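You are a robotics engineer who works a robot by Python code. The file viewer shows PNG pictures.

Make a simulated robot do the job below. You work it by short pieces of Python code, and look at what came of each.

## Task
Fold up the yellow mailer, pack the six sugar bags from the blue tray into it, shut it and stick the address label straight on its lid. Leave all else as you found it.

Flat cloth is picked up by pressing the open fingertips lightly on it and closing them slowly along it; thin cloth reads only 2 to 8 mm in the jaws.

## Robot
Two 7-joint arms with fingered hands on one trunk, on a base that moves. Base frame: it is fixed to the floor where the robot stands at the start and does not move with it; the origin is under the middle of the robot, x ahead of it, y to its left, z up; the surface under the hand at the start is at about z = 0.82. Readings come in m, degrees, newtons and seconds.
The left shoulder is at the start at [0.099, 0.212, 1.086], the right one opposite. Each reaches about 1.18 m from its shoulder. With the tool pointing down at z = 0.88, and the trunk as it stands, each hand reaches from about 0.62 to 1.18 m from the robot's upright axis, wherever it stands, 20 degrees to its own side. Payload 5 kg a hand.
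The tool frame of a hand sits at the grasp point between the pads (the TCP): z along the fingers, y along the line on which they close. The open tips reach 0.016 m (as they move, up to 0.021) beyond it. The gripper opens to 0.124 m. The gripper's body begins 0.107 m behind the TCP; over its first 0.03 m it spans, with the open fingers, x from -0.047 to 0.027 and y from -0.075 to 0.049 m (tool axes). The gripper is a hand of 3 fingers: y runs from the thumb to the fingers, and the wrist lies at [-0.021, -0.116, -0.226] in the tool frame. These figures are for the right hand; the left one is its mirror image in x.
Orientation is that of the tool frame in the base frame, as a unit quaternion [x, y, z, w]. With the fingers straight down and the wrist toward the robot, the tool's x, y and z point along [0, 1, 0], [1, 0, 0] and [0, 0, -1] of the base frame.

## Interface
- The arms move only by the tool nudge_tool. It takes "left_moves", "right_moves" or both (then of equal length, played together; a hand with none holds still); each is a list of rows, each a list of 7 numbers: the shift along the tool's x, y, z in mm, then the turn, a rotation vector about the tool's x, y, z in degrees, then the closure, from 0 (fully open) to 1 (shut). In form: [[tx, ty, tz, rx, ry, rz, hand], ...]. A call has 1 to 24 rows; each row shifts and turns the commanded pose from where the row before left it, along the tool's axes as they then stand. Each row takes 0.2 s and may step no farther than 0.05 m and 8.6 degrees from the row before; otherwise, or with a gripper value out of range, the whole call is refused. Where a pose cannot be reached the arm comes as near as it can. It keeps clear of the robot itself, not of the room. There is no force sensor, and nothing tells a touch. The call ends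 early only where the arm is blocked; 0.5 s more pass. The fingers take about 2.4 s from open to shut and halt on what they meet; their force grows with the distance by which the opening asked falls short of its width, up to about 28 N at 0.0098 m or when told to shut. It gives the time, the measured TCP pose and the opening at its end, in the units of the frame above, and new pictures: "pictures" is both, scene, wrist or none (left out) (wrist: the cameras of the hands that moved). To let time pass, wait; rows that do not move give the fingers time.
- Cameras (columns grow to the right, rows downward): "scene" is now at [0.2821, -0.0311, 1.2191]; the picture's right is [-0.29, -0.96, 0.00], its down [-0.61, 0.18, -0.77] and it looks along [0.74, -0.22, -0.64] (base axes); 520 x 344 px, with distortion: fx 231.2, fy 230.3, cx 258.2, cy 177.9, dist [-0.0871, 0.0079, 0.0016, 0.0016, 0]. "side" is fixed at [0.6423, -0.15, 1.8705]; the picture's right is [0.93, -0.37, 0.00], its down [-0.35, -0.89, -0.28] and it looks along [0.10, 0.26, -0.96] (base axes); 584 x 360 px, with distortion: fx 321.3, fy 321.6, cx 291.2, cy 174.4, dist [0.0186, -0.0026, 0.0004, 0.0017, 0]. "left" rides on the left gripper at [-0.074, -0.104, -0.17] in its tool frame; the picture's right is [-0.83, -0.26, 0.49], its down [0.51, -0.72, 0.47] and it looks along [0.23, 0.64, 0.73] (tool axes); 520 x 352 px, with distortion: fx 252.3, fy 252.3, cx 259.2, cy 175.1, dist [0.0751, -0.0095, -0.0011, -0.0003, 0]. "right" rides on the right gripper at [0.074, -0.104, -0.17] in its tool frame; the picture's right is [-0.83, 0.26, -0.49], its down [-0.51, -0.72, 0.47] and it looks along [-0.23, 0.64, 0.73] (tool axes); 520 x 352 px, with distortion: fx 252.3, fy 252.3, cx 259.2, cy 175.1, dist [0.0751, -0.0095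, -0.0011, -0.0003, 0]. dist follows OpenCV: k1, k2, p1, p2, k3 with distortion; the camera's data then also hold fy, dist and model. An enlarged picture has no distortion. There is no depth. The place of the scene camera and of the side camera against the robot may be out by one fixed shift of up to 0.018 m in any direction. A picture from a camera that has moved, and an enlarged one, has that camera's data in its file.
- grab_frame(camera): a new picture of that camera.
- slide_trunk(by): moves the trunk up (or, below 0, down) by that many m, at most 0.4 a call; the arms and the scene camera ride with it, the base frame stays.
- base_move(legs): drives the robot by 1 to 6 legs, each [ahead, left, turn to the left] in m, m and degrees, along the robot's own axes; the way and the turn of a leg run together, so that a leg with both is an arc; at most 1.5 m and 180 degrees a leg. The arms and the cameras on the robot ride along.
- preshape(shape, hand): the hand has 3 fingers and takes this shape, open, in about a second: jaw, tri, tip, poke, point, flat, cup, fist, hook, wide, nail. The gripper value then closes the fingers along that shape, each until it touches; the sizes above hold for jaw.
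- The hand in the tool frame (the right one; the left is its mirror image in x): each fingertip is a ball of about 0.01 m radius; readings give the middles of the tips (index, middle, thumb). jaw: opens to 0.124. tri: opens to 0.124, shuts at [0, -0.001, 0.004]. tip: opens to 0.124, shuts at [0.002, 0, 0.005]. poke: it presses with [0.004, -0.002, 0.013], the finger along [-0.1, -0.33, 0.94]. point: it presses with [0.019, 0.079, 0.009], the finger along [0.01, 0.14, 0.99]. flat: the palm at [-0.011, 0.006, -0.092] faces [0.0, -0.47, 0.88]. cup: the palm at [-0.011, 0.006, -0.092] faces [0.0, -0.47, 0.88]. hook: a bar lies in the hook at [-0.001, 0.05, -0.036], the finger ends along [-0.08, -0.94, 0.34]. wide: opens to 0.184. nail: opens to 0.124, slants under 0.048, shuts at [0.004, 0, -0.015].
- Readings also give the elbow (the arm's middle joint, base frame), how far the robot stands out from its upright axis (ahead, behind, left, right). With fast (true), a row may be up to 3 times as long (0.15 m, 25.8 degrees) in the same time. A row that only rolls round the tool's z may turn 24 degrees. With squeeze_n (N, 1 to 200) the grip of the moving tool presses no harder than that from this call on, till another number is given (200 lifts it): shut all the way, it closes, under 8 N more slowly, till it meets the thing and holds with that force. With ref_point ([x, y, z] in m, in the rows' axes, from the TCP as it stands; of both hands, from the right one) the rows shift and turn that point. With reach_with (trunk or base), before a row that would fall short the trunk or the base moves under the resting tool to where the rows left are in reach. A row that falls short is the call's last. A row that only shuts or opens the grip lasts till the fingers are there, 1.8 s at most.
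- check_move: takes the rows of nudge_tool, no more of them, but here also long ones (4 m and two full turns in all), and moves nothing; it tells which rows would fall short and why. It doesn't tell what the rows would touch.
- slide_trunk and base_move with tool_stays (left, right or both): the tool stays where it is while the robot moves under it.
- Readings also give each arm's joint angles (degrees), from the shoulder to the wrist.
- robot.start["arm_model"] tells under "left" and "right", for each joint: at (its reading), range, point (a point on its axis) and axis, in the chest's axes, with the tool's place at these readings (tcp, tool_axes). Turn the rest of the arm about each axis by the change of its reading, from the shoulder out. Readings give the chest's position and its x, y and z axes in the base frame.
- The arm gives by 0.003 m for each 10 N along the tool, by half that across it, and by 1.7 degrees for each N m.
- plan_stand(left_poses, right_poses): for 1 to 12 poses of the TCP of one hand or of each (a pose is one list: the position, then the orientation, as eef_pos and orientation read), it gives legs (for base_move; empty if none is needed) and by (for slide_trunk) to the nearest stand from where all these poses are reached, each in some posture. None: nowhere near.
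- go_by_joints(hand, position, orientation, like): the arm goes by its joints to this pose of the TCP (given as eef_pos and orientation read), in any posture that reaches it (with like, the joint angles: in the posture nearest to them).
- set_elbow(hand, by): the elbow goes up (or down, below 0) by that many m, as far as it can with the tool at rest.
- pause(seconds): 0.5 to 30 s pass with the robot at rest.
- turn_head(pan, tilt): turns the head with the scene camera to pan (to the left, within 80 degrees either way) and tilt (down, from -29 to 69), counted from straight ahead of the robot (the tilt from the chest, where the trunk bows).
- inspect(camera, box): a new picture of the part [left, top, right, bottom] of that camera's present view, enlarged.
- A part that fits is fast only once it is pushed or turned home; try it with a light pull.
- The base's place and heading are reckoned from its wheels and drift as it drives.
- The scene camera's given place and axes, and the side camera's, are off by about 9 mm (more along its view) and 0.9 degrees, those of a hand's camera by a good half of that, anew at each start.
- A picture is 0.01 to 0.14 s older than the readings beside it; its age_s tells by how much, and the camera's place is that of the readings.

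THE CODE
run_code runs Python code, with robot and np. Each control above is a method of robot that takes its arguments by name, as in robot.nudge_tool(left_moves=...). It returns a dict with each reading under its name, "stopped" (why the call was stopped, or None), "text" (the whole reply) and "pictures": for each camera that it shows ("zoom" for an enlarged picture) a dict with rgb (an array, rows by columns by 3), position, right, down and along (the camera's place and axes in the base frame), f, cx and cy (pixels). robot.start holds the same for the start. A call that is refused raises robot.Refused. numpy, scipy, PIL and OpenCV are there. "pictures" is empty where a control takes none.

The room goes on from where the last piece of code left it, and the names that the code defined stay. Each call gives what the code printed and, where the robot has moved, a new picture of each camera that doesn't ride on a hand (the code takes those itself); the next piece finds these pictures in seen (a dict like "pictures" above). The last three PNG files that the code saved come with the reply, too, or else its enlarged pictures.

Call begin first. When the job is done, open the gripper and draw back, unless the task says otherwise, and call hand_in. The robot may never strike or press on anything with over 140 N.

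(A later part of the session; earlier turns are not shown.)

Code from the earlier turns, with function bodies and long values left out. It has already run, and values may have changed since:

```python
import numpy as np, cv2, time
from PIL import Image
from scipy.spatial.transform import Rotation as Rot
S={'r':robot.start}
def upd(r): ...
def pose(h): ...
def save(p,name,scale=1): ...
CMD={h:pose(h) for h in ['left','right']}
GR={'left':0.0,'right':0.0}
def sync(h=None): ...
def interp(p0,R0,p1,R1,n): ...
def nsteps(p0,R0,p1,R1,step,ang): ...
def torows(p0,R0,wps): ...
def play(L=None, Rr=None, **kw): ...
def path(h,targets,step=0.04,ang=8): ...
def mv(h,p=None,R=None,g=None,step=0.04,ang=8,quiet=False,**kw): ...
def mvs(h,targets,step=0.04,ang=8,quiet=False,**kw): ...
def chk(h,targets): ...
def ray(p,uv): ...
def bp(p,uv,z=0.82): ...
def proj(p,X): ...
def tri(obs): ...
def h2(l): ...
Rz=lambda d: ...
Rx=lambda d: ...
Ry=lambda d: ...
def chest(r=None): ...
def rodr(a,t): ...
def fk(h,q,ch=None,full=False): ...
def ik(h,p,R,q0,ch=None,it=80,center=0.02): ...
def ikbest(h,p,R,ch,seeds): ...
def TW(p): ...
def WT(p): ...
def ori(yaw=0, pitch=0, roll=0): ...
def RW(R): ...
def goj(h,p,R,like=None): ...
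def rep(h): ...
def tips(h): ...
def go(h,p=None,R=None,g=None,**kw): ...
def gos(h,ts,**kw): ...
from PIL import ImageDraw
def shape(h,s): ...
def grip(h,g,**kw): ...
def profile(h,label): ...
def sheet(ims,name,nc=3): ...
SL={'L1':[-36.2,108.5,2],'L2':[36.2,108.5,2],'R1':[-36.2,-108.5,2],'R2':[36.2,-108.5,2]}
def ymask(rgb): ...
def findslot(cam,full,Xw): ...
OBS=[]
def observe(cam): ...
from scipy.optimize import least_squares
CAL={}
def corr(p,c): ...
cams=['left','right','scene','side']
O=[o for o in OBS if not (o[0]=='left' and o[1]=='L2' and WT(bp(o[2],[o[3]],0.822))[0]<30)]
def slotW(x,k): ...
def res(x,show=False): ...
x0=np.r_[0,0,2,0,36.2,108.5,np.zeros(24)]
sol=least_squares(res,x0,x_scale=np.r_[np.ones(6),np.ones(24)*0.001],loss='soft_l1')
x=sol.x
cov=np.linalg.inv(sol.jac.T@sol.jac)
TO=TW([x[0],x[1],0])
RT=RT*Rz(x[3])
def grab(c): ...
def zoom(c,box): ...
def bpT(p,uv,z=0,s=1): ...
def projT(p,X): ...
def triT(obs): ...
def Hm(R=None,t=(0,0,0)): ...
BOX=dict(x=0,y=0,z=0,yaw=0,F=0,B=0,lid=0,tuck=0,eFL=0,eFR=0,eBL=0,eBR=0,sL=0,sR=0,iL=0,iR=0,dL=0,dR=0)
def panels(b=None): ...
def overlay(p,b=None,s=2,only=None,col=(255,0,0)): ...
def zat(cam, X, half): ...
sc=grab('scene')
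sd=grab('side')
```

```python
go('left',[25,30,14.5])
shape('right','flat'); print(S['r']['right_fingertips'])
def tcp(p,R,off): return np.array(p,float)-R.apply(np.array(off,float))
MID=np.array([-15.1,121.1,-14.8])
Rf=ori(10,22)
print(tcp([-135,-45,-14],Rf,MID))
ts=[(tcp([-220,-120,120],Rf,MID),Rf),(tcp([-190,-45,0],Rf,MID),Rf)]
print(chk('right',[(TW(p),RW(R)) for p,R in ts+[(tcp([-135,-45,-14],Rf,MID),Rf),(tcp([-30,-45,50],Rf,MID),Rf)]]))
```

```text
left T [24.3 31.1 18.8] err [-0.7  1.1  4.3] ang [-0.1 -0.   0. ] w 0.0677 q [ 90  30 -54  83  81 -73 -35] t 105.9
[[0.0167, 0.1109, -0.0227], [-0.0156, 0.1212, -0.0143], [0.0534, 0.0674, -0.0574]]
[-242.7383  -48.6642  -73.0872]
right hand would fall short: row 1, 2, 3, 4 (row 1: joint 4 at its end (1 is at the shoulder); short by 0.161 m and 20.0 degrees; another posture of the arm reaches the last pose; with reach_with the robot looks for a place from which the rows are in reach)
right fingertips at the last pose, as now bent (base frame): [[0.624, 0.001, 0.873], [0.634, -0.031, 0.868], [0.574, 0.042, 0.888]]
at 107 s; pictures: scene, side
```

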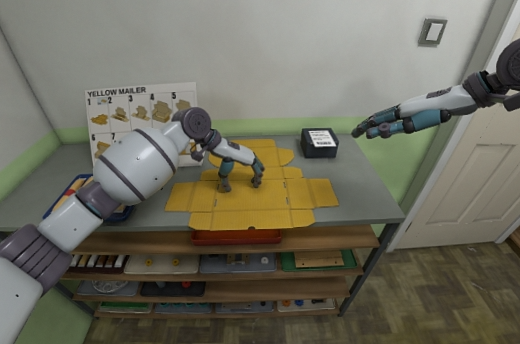

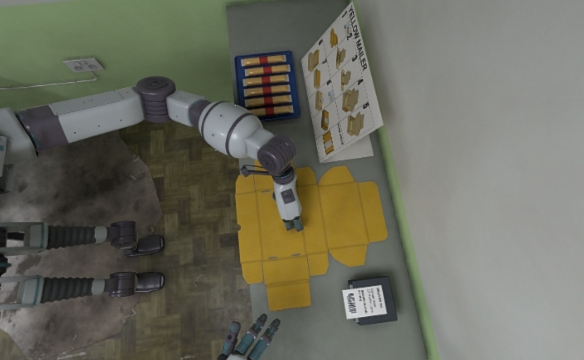

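```python
HK={ # index PIP,DIP,tip ; middle PIP,DIP,tip ; thumb MCP,IP,tip  (right hand, mm)
'jaw0':[(11,57,-40),(10,68,-8),(9,71,4),(-18,78,-48),(-17,78,-12),(-16,72,5),(5,-55,-62),(2,-67,-22),(0,-72,2)],
'jaw6':[(11,52,-38),(10,43,-6),(9,33,5),(-18,66,-43),(-17,50,-9),(-15,35,5),(5,-41,-60),(2,-46,-17),(0,-35,3)],
'jaw10':[(11,27,-38),(9,16,-8),(7,7,5),(-18,44,-36),(-17,18,-10),(-16,6,5),(5,-35,-59),(2,-26,-20),(0,-9,4)],
'nail7':[(10,66,-44),(7,49,-17),(5,29,-15),(-17,37,-38),(-15,4,-36),(-13,-3,-57),(6,-57,-67),(4,-57,-22),(3,-30,-16)],
'nail10':[(10,40,-37),(8,18,-14),(6,7,-14),(-17,37,-38),(-15,4,-36),(-13,-3,-57),(6,-42,-63),(4,-31,-24),(3,-9,-15)],
'tip0':[(9,57,-40),(6,68,-8),(3,71,4),(-17,38,-34),(-15,3,-40),(-13,-4,-61),(5,-55,-62),(2,-67,-22),(0,-72,2)],
'tip6':[(9,52,-38),(6,43,-6),(3,33,5),(-17,38,-34),(-15,3,-40),(-13,-4,-61),(5,-41,-60),(2,-46,-17),(0,-35,3)],
'tip10':[(9,27,-38),(6,15,-8),(3,7,5),(-17,38,-34),(-15,3,-40),(-13,-4,-61),(5,-28,-59),(1,-17,-19),(-1,-8,4)],
'poke':[(9,23,-39),(5,12,-8),(3.5,8,6),(-17,45,-35),(-15,10,-32),(-12,-4,-50),(12,-54,-62),(16,-21,-29),(18,0,-43)],
'point':[(15,59,-40),(17,71,-9),(18.5,77,3),(-17,30,-38),(-15,-1,-43),(-14,-10,-63),(18,-12,-66),(23,16,-34),(25,40,-33)],
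'flat':[(14,88,-55),(15,105,-32),(16,112,-23),(-17,90,-55),(-16,112,-27),(-15,121,-15),(35,3,-86),(48,50,-66),(53,68,-58)],
'hook':[(12,73,-54),(12,68,-22),(12,43,-18),(-17,80,-48),(-16,72,-14),(-15,51,-9),(38,0,-85),(55,45,-62),(62,61,-53)],
'fist':[(11,27,-38),(10,-3,-42),(9,-7,-65),(-17,27,-38),(-15,-3,-42),(-13,-9,-66),(18,-28,-62),(24,2,-26),(27,24,-22)],
'wide':[(11,95,-68),(10,99,-34),(9,97,-16),(-17,100,-66),(-16,102,-32),(-15,97,-16),(5,-54,-63),(4,-82,-28),(3,-98,-14)]}
def joints(shp,g):
    A=lambda k:np.array(HK[k],float)
    if shp in('jaw','tip'):
        return A(shp+'0')+(A(shp+'6')-A(shp+'0'))*g/0.6 if g<0.6 else A(shp+'6')+(A(shp+'10')-A(shp+'6'))*(g-0.6)/0.4
    if shp=='nail': return A('nail7')+(A('nail10')-A('nail7'))*(max(g,0.6)-0.7)/0.3
    return A(shp)
def handsph(h,shp,g=0):
    J=joints(shp,g); out=[]
    def cap(n,a,b,r0,r1=None,last=True):
        r1=r1 or r0; a=np.array(a,float);b=np.array(b,float); k=max(2,int(np.linalg.norm(b-a)/7)+1)
        for t in np.linspace(0,1,k)[:None if last else -1]: out.append((n,a+(b-a)*t,r0+(r1-r0)*t))
    for n,k,j in (('I',(12,42,-98),0),('M',(-18,42,-98),3)):
        cap(n+'prox',k,J[j],12.5); cap(n+'mid',J[j],J[j+1],11); cap(n+'dist',J[j+1],J[j+2],10,last=False); out.append((n+'tip',J[j+2],10))
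    cap('Tmeta',(8,-34,-121),J[6],18,15); cap('Tprox',J[6],J[7],12); cap('Tdist',J[7],J[8],11,10,last=False); out.append(('Ttip',J[8],10))
    for xx in (-21,-4,13): cap('palm',(xx,35,-102),(xx*0.6-8,-44,-151),16,18)
    cap('flange',(-21,-55,-160),(-21,-83,-182),26); out.append(('wrist',np.array([-21.,-116,-226]),50))
    cap('cam',(74,-104,-170),(80,-116,-185),20); cap('cam',(70,-110,-178),(0,-70,-170),7)
    N=[o[0] for o in out]; P=np.array([o[1] for o in out]); Rr=np.array([o[2] for o in out])
    if h=='left': P[:,0]*=-1
    return np.array(N),P,Rr
def placed(h,shp,g,p,R,q=None):
    N,P,Rr=handsph(h,shp,g); P=R.apply(P)+np.array(p,float)
    if q is not None:
        _,_,JP,_=fk(h,q,None,True); w=WT(JP[5]); e=WT(JP[3]); d=(e-w)/np.linalg.norm(e-w); L=np.linalg.norm(e-w)
        ex=[(w+d*s,r) for s,r in [(50,48),(90,62),(130,72),(170,72),(210,60),(260,52),(320,52),(L,62)]]
        N=np.r_[N,['fore']*len(ex)]; P=np.vstack([P,[a for a,_ in ex]]); Rr=np.r_[Rr,[r for _,r in ex]]
    return N,P,Rr
def polydist(P,M,pts):
    L=(np.linalg.inv(M)@np.c_[P,np.ones(len(P))].T).T[:,:3]; Q=(np.linalg.inv(M)@np.c_[pts,np.ones(len(pts))].T).T[:,:2]
    d=np.full(len(P),1e9); ins=np.zeros(len(P),bool)
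    for a,b in zip(Q,np.roll(Q,-1,0)):
        ab=b-a; t=np.clip((L[:,:2]-a)@ab/(ab@ab),0,1); d=np.minimum(d,np.linalg.norm(L[:,:2]-a-t[:,None]*ab,axis=1))
        c=((a[1]>L[:,1])!=(b[1]>L[:,1]))&(L[:,0]<(b[0]-a[0])*(L[:,1]-a[1])/(b[1]-a[1]+1e-12)+a[0]); ins^=c
    d[ins]=0
    return np.sqrt(d**2+L[:,2]**2)-1.5
def boxdist(P,lo,hi): 
    e=np.maximum(np.array(lo)-P,P-np.array(hi)); return np.linalg.norm(np.maximum(e,0),axis=1)+np.minimum(e.max(1),0)
_a=np.array([140,0,275.]); _a/=np.linalg.norm(_a); MBd=np.eye(4); MBd[:3,0]=_a; MBd[:3,1]=[0,1,0]; MBd[:3,2]=np.cross(_a,[0,1,0]); MBd[:3,3]=[157,183,0]
BDpts=np.array([[157,183,0],[297,183,275],[297,590,275],[157,590,0]],float)
def envd(P):
    return {'table':boxdist(P,(-117,-480,-800),(375,890,0)),'wall':372-P[:,0],'disp':boxdist(P,(152,-325,0),(290,-200,84)),'board':polydist(P,MBd,BDpts)}
def clear(h,shp,g,p,R,b=None,q=None,other=None,thr=6,skip=()):
    N,P,Rr=placed(h,shp,g,p,R,q); D=envd(P); out=[]
    for n,(M,pts) in panels(b).items(): D[n]=polydist(P,M,pts)
    if other is not None:
        D['other']=(np.linalg.norm(P[:,None]-other[1][None],axis=2)-other[2][None]).min(1)
    for n,d in D.items():
        if n in skip: continue
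        d=d-Rr; i=d.argmin()
        if d[i]<(thr if n not in('other','board','disp','wall') else thr+15): out.append('%s-%s %.0f'%(n,N[i],d[i]))
    return out
def poseT(h):
    p,R=pose(h); return WT(p),RT.inv()*R
def cmdT(h):
    p,R=CMD[h]; return WT(p),RT.inv()*R
def qnow(h): return np.array(S['r'][h+'_joint angles'])
def nowsph(h): return placed(h,S['r'][h+'_shape'],GR[h],*poseT(h),qnow(h))
def sim(h,shp,seq,other=None,q0=None,thr=6):
    q=qnow(h) if q0 is None else q0
    for it in seq:
        p,R,g,b=it; q,e,m=ik(h,TW(p),RW(R),q,it=40)
        print(np.round(p),{k:round(v) for k,v in (b or {}).items()},'IK',('FAIL %.3f'%e if e>0.002 else 'ok'),round(m),np.round(q).astype(int),clear(h,shp,g,p,R,b,q,other,thr))
    return q
def frame(z,y):
    z=np.array(z,float); z/=np.linalg.norm(z); y=np.array(y,float); y-=z*(y@z); y/=np.linalg.norm(y)
    return Rot.from_matrix(np.array([np.cross(y,z),y,z]).T)
PT=np.array([18.5,76.6,2.7])
def Fpt(phi,r,Y,off=11.5):
    a=np.radians(phi); return np.array([-70.5-r*np.cos(a)-off*np.sin(a),Y,1.5+r*np.sin(a)-off*np.cos(a)])
Rp=frame([0.9,0.25,-0.35],[0,0.8,0.6])
seq=[(tcp(Fpt(a,r,-50),Rp,PT),Rp,0,{'F':a}) for a,r in [(0,63),(30,60),(60,56),(90,56),(135,56)]]
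sim('right','point',seq,nowsph('left'))
```

```text
[-129. -122.  -41.] {'F': 0} IK ok 27 [ 30  42 -28 117 -29   6  19] ['F-Imid -2', 'eFR-Mprox 4']
[-123. -122.  -10.] {'F': 30} IK ok 25 [ 33  45 -30 119 -28   2  21] ['F-Itip -0']
[-104. -122.   13.] {'F': 60} IK ok 25 [ 38  47 -33 119 -26   0  23] ['F-Itip -0']
[ -77. -122.   26.] {'F': 90} IK ok 27 [ 43  48 -36 117 -25   0  24] ['F-Itip -0']
[ -34. -122.   18.] {'F': 135} IK ok 33 [ 49  46 -38 111 -24   2  25] ['table-Tmeta 6', 'F-Itip -0', 'eFR-Tprox 5']
at 107 s; pictures: none, as the robot has not moved
```

```python
for z,y in [([0.75,0.55,-0.35],[-0.3,0.7,0.6]),([0.8,0.35,-0.5],[0,0.9,0.4]),([0.7,0.55,-0.45],[-0.4,0.9,0.2]),([0.8,0.2,-0.55],[0,1,0.3])]:
    Rp=frame(z,y); print(z,y)
    seq=[(tcp(Fpt(a,r,-40),Rp,PT),Rp,0,{'F':a}) for a,r in [(0,63),(60,56),(135,56)]]
    sim('right','point',seq,nowsph('left'))
```

```text
[0.75, 0.55, -0.35] [-0.3, 0.7, 0.6]
[-104. -106.  -42.] {'F': 0} IK ok 40 [ 82  58 -89 104  38  32 -26] ['table-Mmid -1', 'F-Mprox -14', 'eFR-Mprox -13']
[ -79. -106.   12.] {'F': 60} IK ok 38 [ 81  59 -81 106  31  27 -16] ['F-Mprox -11', 'eFR-Mprox -11']
[  -9. -106.   17.] {'F': 135} IK ok 47 [ 84  54 -79  97  22  29  -4] ['table-wrist -4', 'F-Tprox -11', 'eFR-Mmid -10', 'sR-Tmeta 3']
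[0.8, 0.35, -0.5] [0, 0.9, 0.4]
[-117. -114.  -31.] {'F': 0} IK ok 28 [ 62  60 -62 116  26   4 -19] ['F-Imid -5', 'eFR-Mmid -7']
[ -92. -114.   23.] {'F': 60} IK ok 26 [ 71  61 -66 118  28   2 -15] ['F-Mprox -1', 'eFR-Mmid 0']
[ -23. -114.   28.] {'F': 135} IK ok 36 [ 85  58 -77 108  28   6 -10] ['F-Itip -0']
[0.7, 0.55, -0.45] [-0.4, 0.9, 0.2]
[ -88. -105.  -13.] {'F': 0} IK ok 38 [  48   40  -25  106  107  -50 -124] ['table-Tprox 3', 'F-Imid -8', 'eFR-Tmeta -14']
[ -63. -105.   42.] {'F': 60} IK ok 38 [  50   33  -17  106   99  -59 -116] ['F-Tprox -2', 'eFR-Tmeta -5']
[   6. -105.   47.] {'F': 135} IK ok 49 [  57   27  -16   95   97  -65 -118] ['F-Tprox -5', 'eFR-Tprox -5']
[0.8, 0.2, -0.55] [0, 1, 0.3]
[-123. -118.  -18.] {'F': 0} IK ok 21 [ 64  60 -62 123  18 -12 -13] ['F-Imid -6']
[ -98. -118.   37.] {'F': 60} IK ok 21 [ 75  62 -66 123  27 -14 -15] ['F-Itip -0']
[ -28. -118.   42.] {'F': 135} IK ok 30 [ 86  58 -74 114  38 -10 -23] ['F-Itip -0']
at 107 s; pictures: none, as the robot has not moved
```

```python
shape('right','point'); sync('right')
Rp=frame([0.85,0.22,-0.48],[0,0.9,0.5])
ts=[(tcp([-170,-150,120],Rp,PT),Rp),(tcp([-175,-40,0],Rp,PT),Rp),(tcp([-160,-40,-22],Rp,PT),Rp)]
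print(chk('right',[(TW(p),RW(R)) for p,R in ts+[(tcp(Fpt(a,58,-40),Rp,PT),Rp) for a in (0,45,90,135)]]))
```

```text
every row is in reach
right fingertips at the last pose, as now bent (base frame): [[0.625, -0.02, 0.874], [0.56, -0.116, 0.886], [0.586, -0.054, 0.865]]
at 108 s; pictures: scene, side
```

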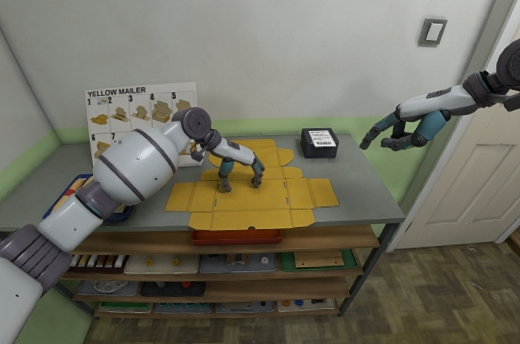

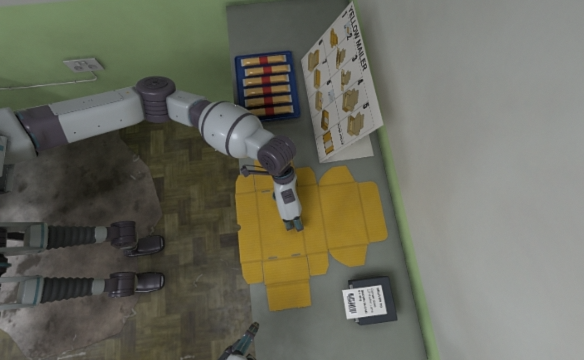

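```python
def settle(h,p=None,R=None):
    # in free air: take the measured pose as the commanded one and correct
    pc,Rc=CMD[h]; upd(robot.pause(seconds=0.5)); sync(h); mv(h,pc,Rc,quiet=True)
gos('right',ts[:2]); settle('right'); gos('right',[ts[2],(tcp([-134,-40,-20],Rp,PT),Rp)],step=0.02)
print(np.round(tips('right'),1))
def look(b=None,X=(0,0,30),half=300,cams=('scene','side'),ov=True,names='abc'):
    out={}
    for c,n in zip(cams,names):
        z=zat(c,X,half*(1.35 if c=='side' else 1)) if c in('scene','side') else grab(c)
        (overlay(z,b) if ov else overlay(z,b,only=['none'])).save(n+'.png'); out[c]=z
    return out
V=look(cams=('scene','right'))
```

```text
right T [-169.7 -118.4  -23.3] err [ 0.5 -2.4 -2.6] ang [ 0.1  0.  -0.2] w 0.0002 q [ 43  58 -46 126 -28 -10  26] t 112.4
right T [-127.4 -112.9  -39.3] err [1.8 3.  1.4] ang [-0.  -0.1  0.2] w 0.0002 q [ 48  55 -49 120 -26  -6  26] t 114.8
[[-134.4  -36.1  -17.6]
 [-178.8 -141.1   -0.1]
 [-166.5  -78.2  -24.1]]
at 115 s; pictures: scene, side, a.png, b.png
```

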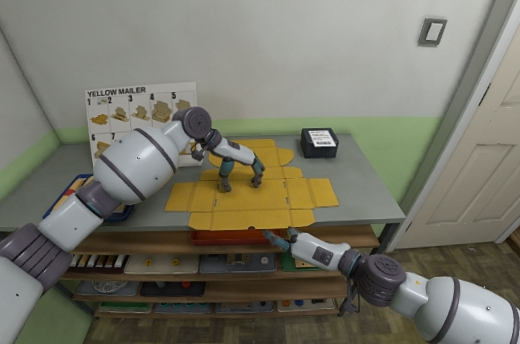

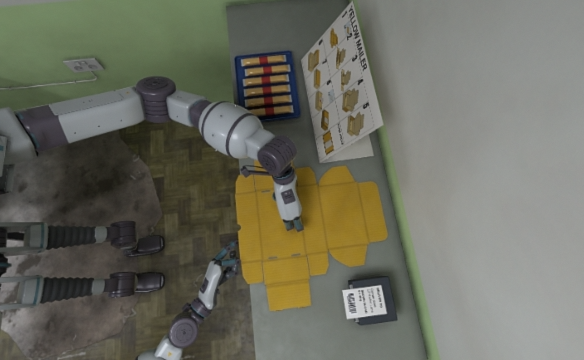

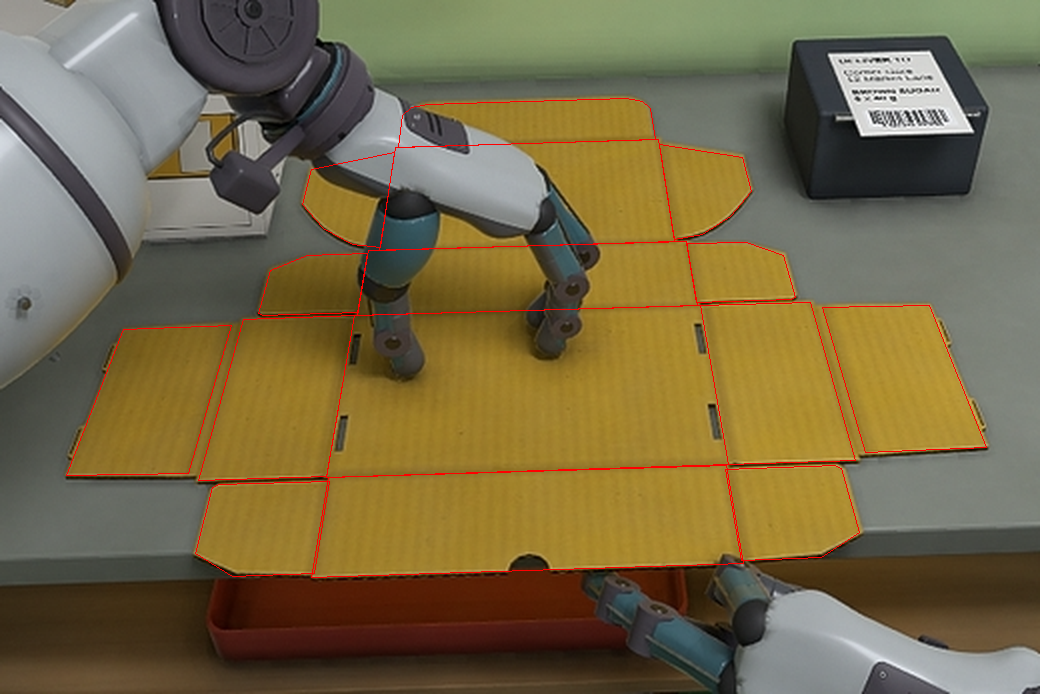

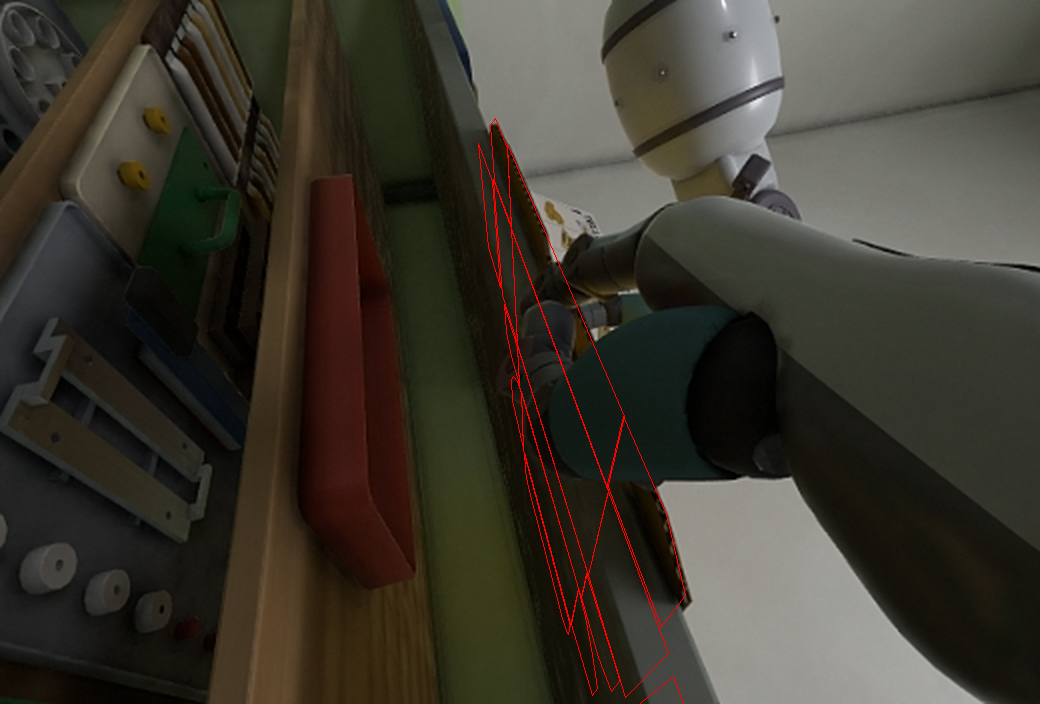

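```python
gos('right',[(tcp(Fpt(a,r,-40),Rp,PT),Rp) for a,r in [(0,63),(10,62),(20,60),(30,58),(45,55)]],step=0.008)
print(np.round(tips('right'),1))
overlay(zat('scene',[0,0,30],300),{'F':45}).save('b.png')
gos('right',[(tcp(Fpt(a,54,-40),Rp,PT),Rp) for a in [60,75,90]],step=0.008)
print(np.round(tips('right'),1))
V=look({'F':90},cams=('scene',))
```

```text
right T [-111.2 -114.3   11. ] err [ 1.5  1.7 -0.6] ang [-0.3 -0.1  0.7] w 0.1191 q [ 58  59 -55 123 -20 -10  26] t 117.3
[[-119.4  -37.8   32.9]
 [-162.3 -142.8   50.3]
 [-150.6  -79.8   26. ]]
right T [ -75.4 -114.    36.6] err [1.8 2.  1.8] ang [-0.2 -0.2  0.9] w 0.0001 q [ 67  58 -60 120 -15  -9  26] t 119.1
[[ -86.2  -34.8   60.4]
 [-126.4 -142.7   75.8]
 [-114.9  -79.7   51.7]]
at 119 s; pictures: scene, side, b.png, a.png
```

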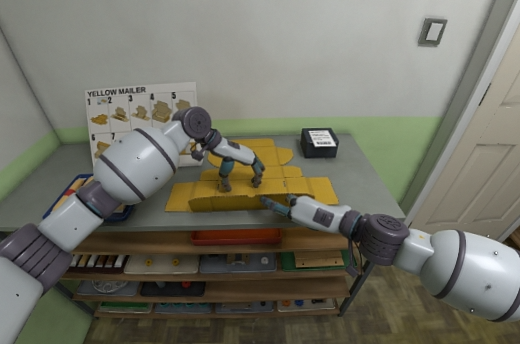

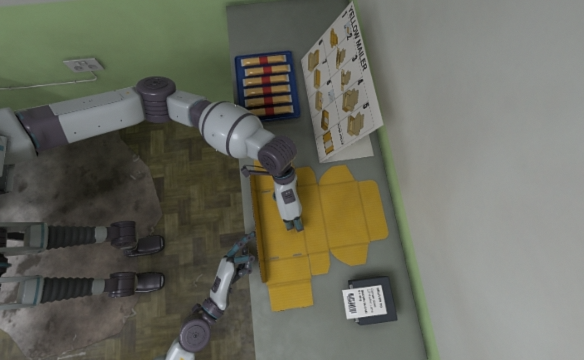

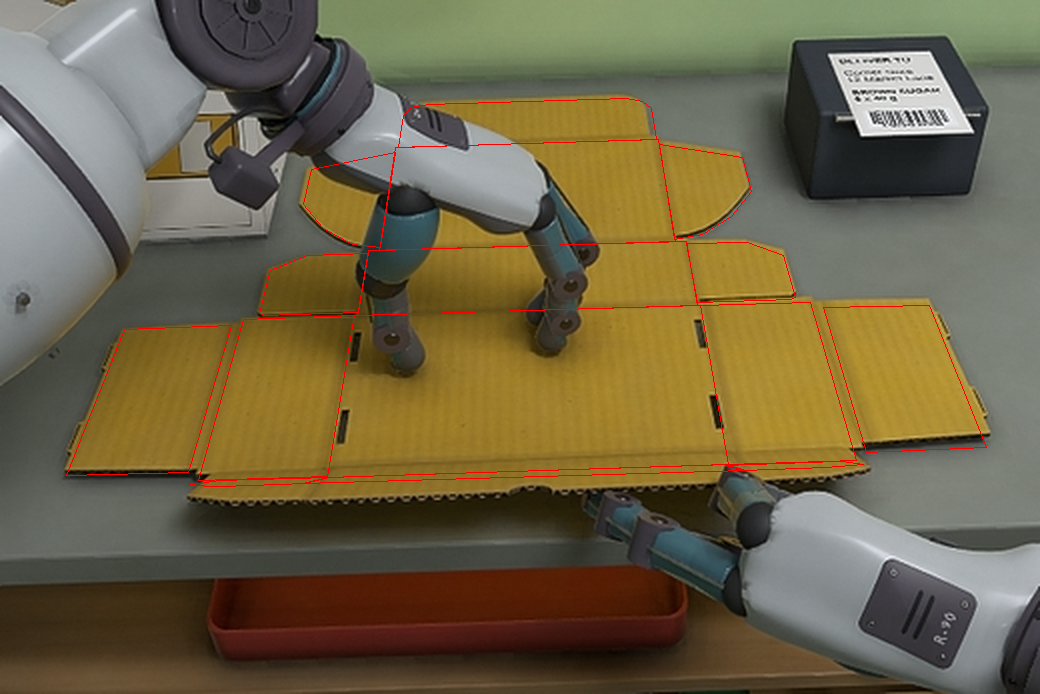

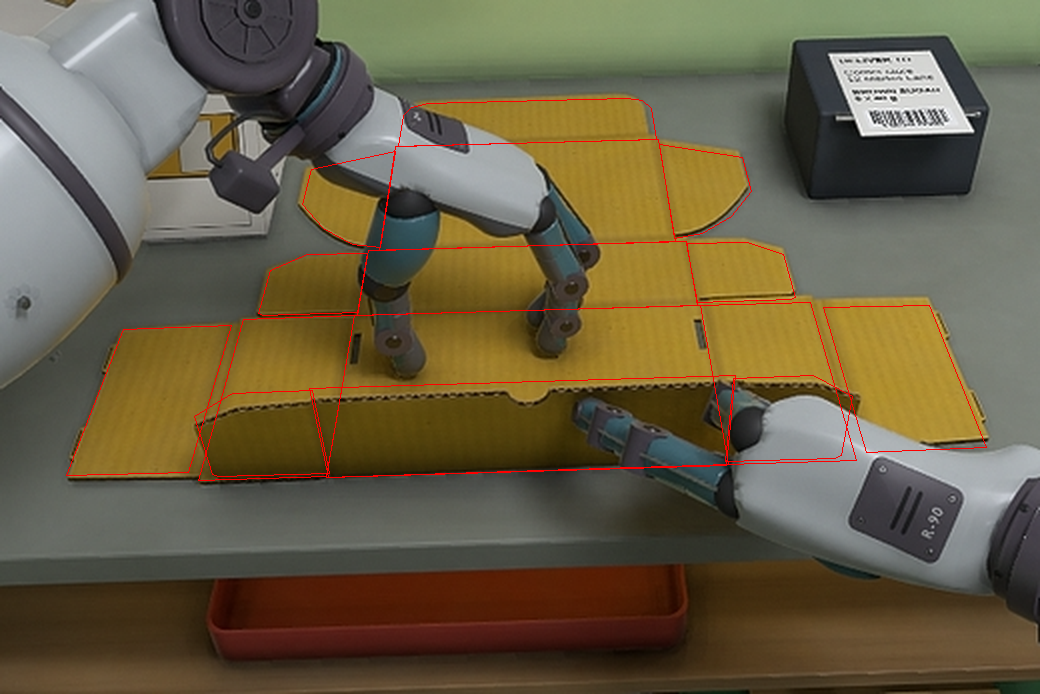

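```python
gos('right',[(tcp(Fpt(a,54,-40),Rp,PT),Rp) for a in [75,60,45,30]],step=0.01)
print(np.round(tips('right'),1))
V=look({'F':60},cams=('scene','side'))
```

```text
right T [-115.5 -114.9   -2.1] err [2.7 1.  0. ] ang [ 0.1 -0.2 -0. ] w 0.1191 q [ 55  57 -53 122 -21  -9  25] t 121.2
[[-123.2  -38.1   20.1]
 [-167.  -143.    36.9]
 [-154.4  -80.1   13.1]]
at 121 s; pictures: scene, side, a.png, b.png
```

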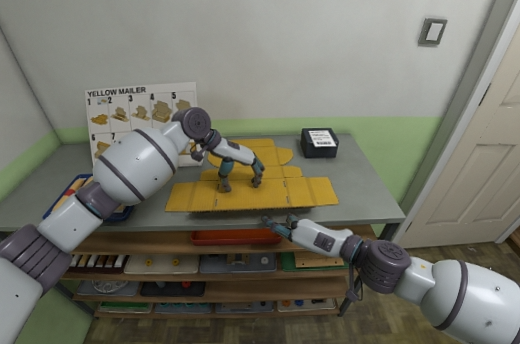

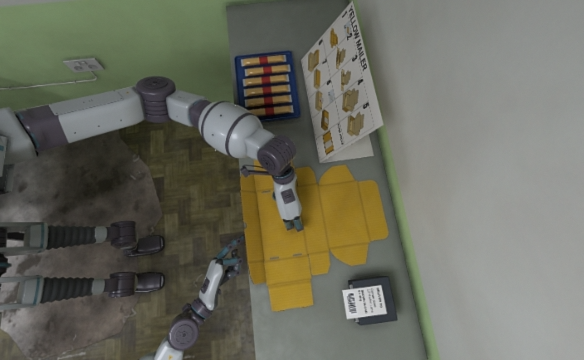

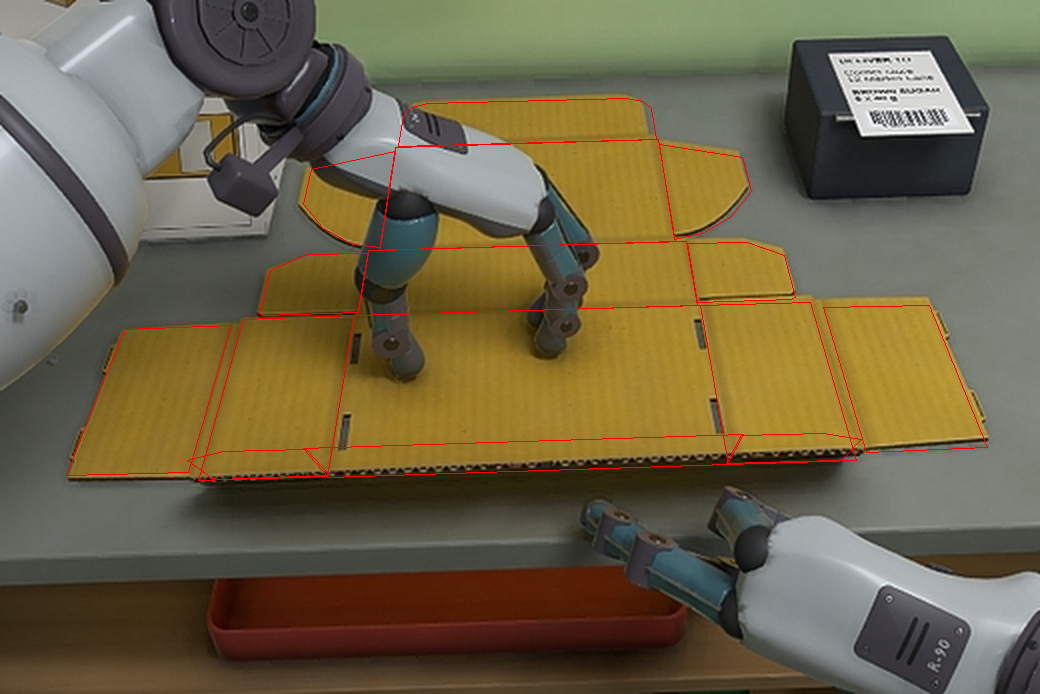

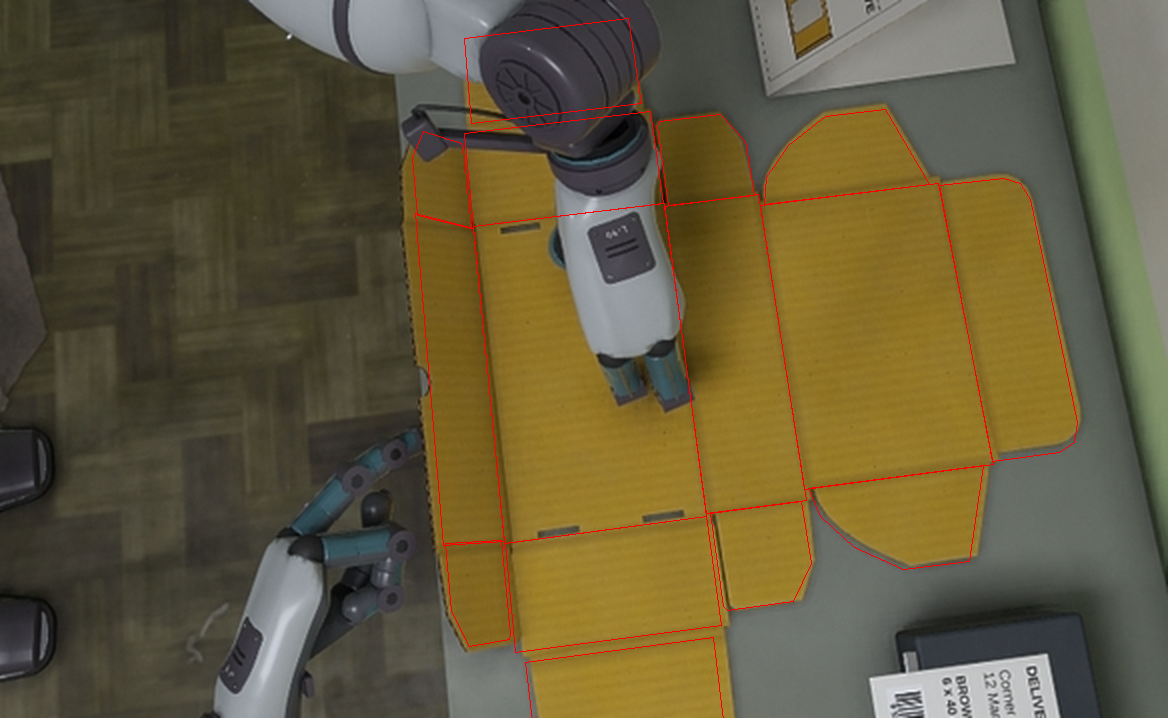

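```python
gos('right',[(tcp(Fpt(a,54,-30),Rp,PT),Rp) for a in [45,60,75,90,105,120,130,140]],step=0.01)
print(np.round(tips('right'),1))
overlay(zat('scene',[0,0,30],300),{'F':135}).save('c.png')
gos('right',[(tcp(Fpt(a,54,-30),Rp,PT),Rp) for a in [120,105,90,75,60]],step=0.01)
V=look({'F':90},cams=('scene','side'))
```

```text
right T [ -30.7 -103.4   26.9] err [1.  2.6 2.6] ang [ 0.2 -0.3  0.7] w 0.1191 q [ 71  54 -63 113 -15  -7  26] t 124.5
[[ -39.4  -24.8   51.7]
 [ -81.9 -132.2   65.8]
 [ -70.1  -69.    42.1]]
right T [ -98.9 -103.9   23.9] err [3.8 2.  2.1] ang [ 0.  -0.1  0.1] w 0.0001 q [ 62  58 -58 122 -18 -12  26] t 127.2
at 127 s; pictures: scene, side, c.png, a.png, b.png
```

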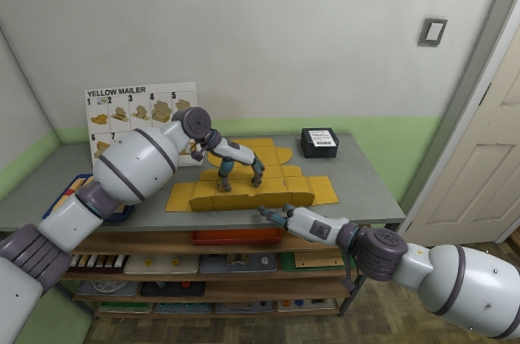

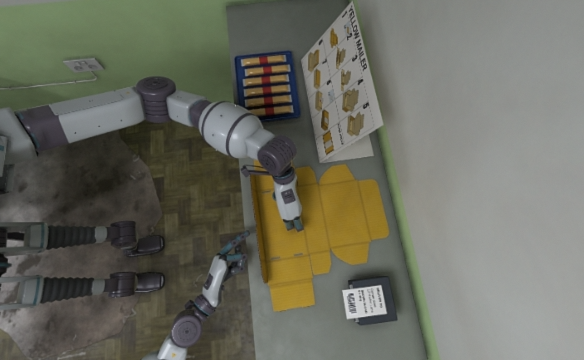

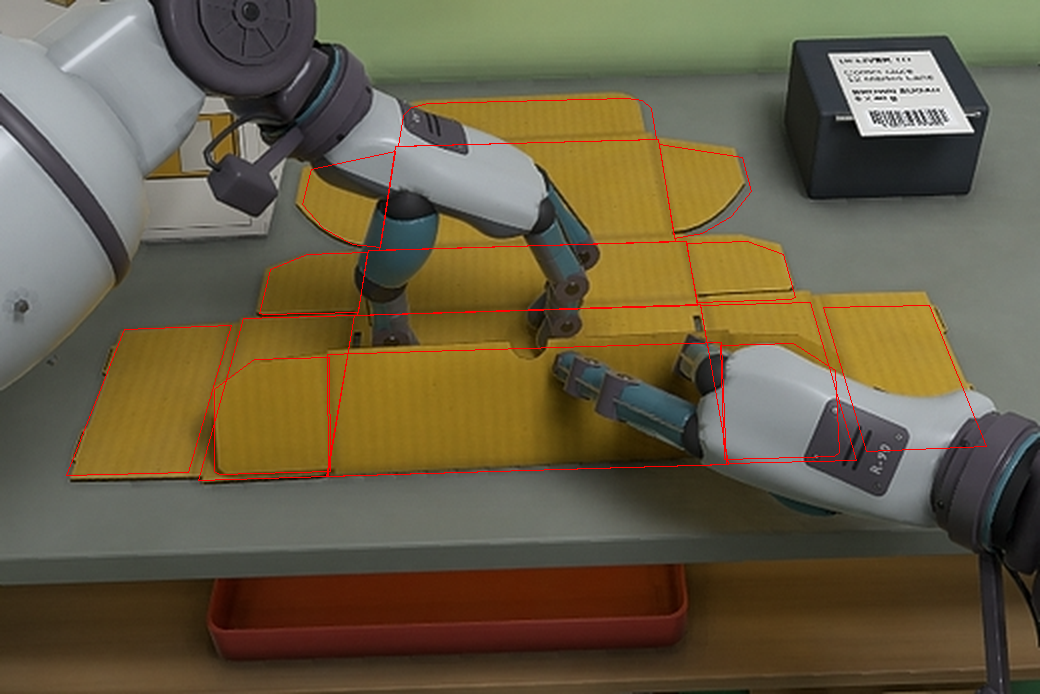

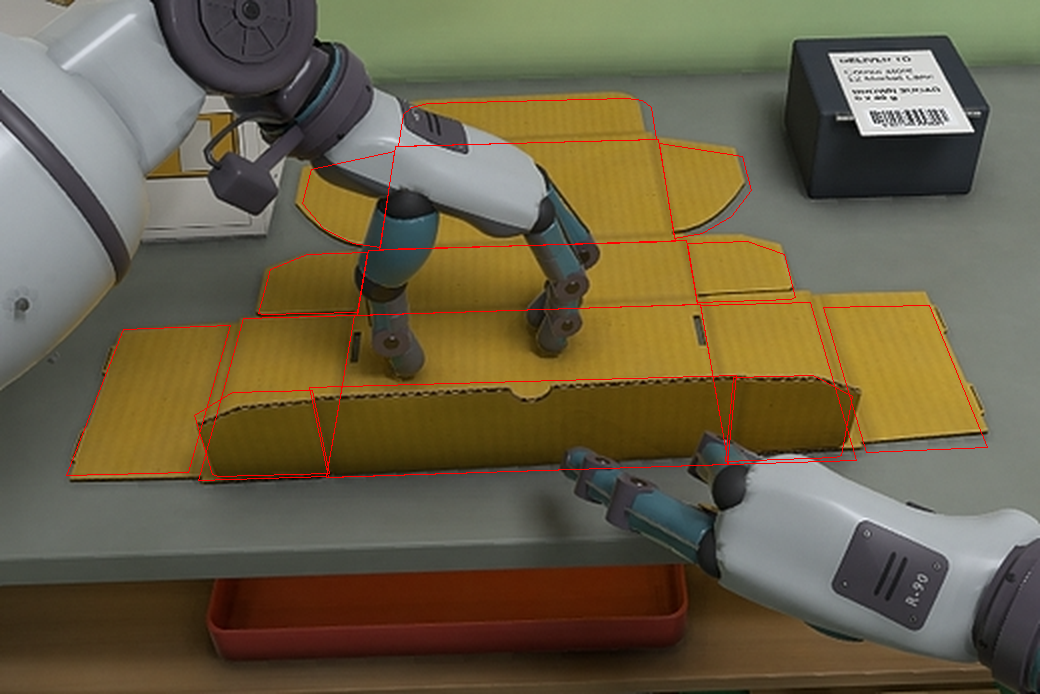

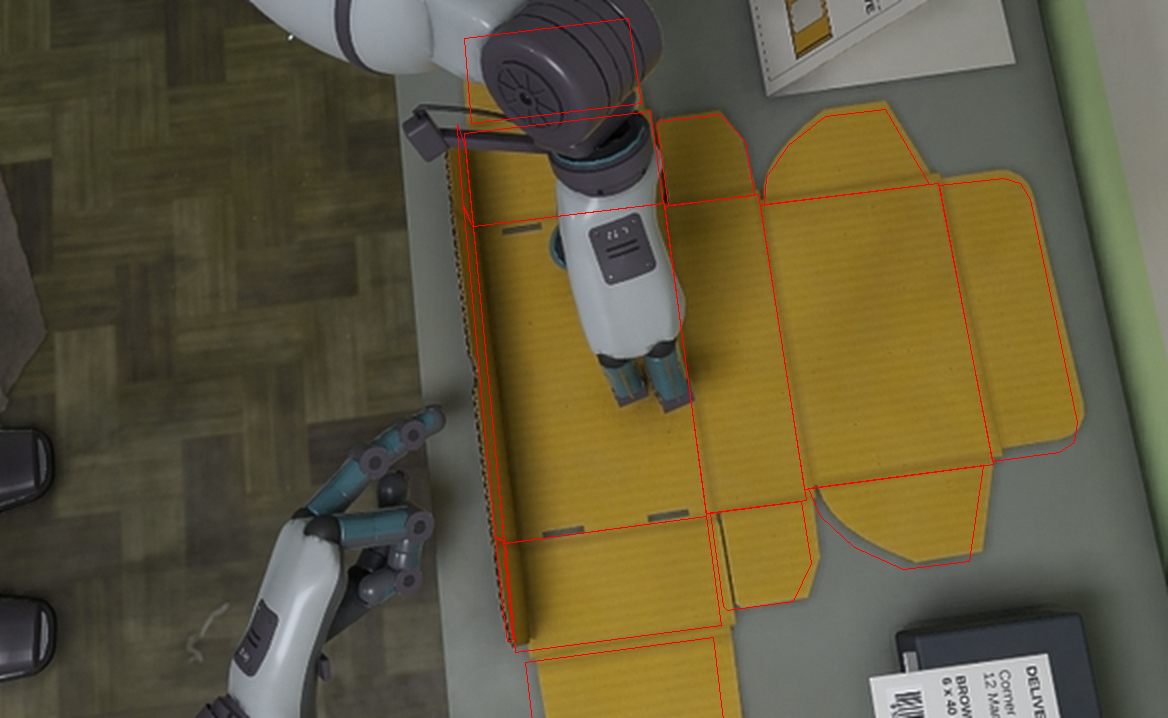

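```python
def slotsT(b=None):
    M=panels(b)['base'][0]; return {k:(M@np.array([np.sign(v[0])*36.5,np.sign(v[1])*108.9,0.5,1]))[:3] for k,v in SL.items()}
def fitbase(cams=('side',),verbose=True):
    obs=[]
    for cam in cams:
        full=grab(cam)
        for k,X in slotsT().items():
            f=findslot(cam,full,TW(X))
            if f: obs.append((k,bpT(f[0],[f[1]],2)[:2]))
    if len(obs)<2: print('too few slots',obs); return
    def r(v):
        s=slotsT(dict(x=v[0],y=v[1],yaw=v[2])); return np.concatenate([s[k][:2]-p for k,p in obs])
    so=least_squares(r,[BOX['x'],BOX['y'],BOX['yaw']],loss='soft_l1')
    BOX.update(x=so.x[0],y=so.x[1],yaw=so.x[2]); print('base',np.round(so.x,1),[k for k,_ in obs],np.round(so.fun,1))
def BT(p): return Rz(BOX['yaw']).apply(np.array(p,float))+np.array([BOX['x'],BOX['y'],0])
def BR(R): return Rz(BOX['yaw'])*R
def fit(keys,obs,s=2,apply=True):
    # obs: (picture, panel, vertex index or local xy, uv in the s-times saved picture)
    def r(v):
        P=panels(dict(zip(keys,v))); o=[]
        for p,n,i,uv in obs:
            X=P[n][1][i] if isinstance(i,int) else (P[n][0]@np.array([i[0],i[1],0,1]))[:3]
            d=(TW(X)-p['position'])@p['along']*1000
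            o+=list((projT(p,X)[0]-(np.array(uv)+0.5)/s+0.5)*d/p['f'])
        return np.array(o)
    so=least_squares(r,[BOX[k] for k in keys])
    if apply: BOX.update(zip(keys,so.x))
    print(dict(zip(keys,np.round(so.x,1).tolist())),'res mm',np.round(so.fun,1))
fitbase()
BOX['F']=80
fit(['F'],[(V['scene'],'F',1,(315,399)),(V['side'],'F',2,(496,540))])
go('left',[25,30,11.5])
gos('right',[(tcp(BT(Fpt(a,r,-25)),Rp,PT),Rp) for a,r in [(75,57),(90,57),(105,56),(120,55),(135,53),(145,52),(152,51)]],step=0.01)
print(np.round(tips('right'),1))
overlay(zat('side',[0,0,30],300),{'F':140}).save('c.png')
gos('right',[(tcp(BT(Fpt(a,54,-25)),Rp,PT),Rp) for a in [135,120,105,90,75,60]],step=0.012)
fitbase()
V=look({'F':90},cams=('scene','side'))
```

```text
base [ 4.6 -1.3  1.6] ['L1', 'R1', 'R2'] [-0.   0.1  0.1 -0.  -0.  -0. ]
{'F': 83.2} res mm [ 0.  -0.9 -0.3  2.5]
left T [25.8 29.5 18. ] err [ 0.8 -0.5  6.5] ang [-0.1 -0.  -0.1] w 0.068 q [ 90  30 -54  83  81 -73 -35] t 127.9
right T [ -21.4 -100.4   20.6] err [-0.6  2.8  5.7] ang [ 0.6 -0.4  0.9] w 0.0001 q [ 71  53 -62 111 -13  -6  24] t 130.8
[[ -30.9  -23.7   44.8]
 [ -72.6 -129.7   59.1]
 [ -60.9  -66.3   36. ]]
right T [ -95.3 -103.4   23.7] err [2.  1.9 1.9] ang [ 0.2 -0.1 -0.1] w 0.0001 q [ 63  58 -58 122 -19 -12  27] t 133.8
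base [ 4.8 -1.4  1.5] ['L1', 'R1', 'R2'] [-0.   0.1  0.  -0.  -0.  -0.1]
at 134 s; pictures: scene, side, c.png, a.png, b.png
```

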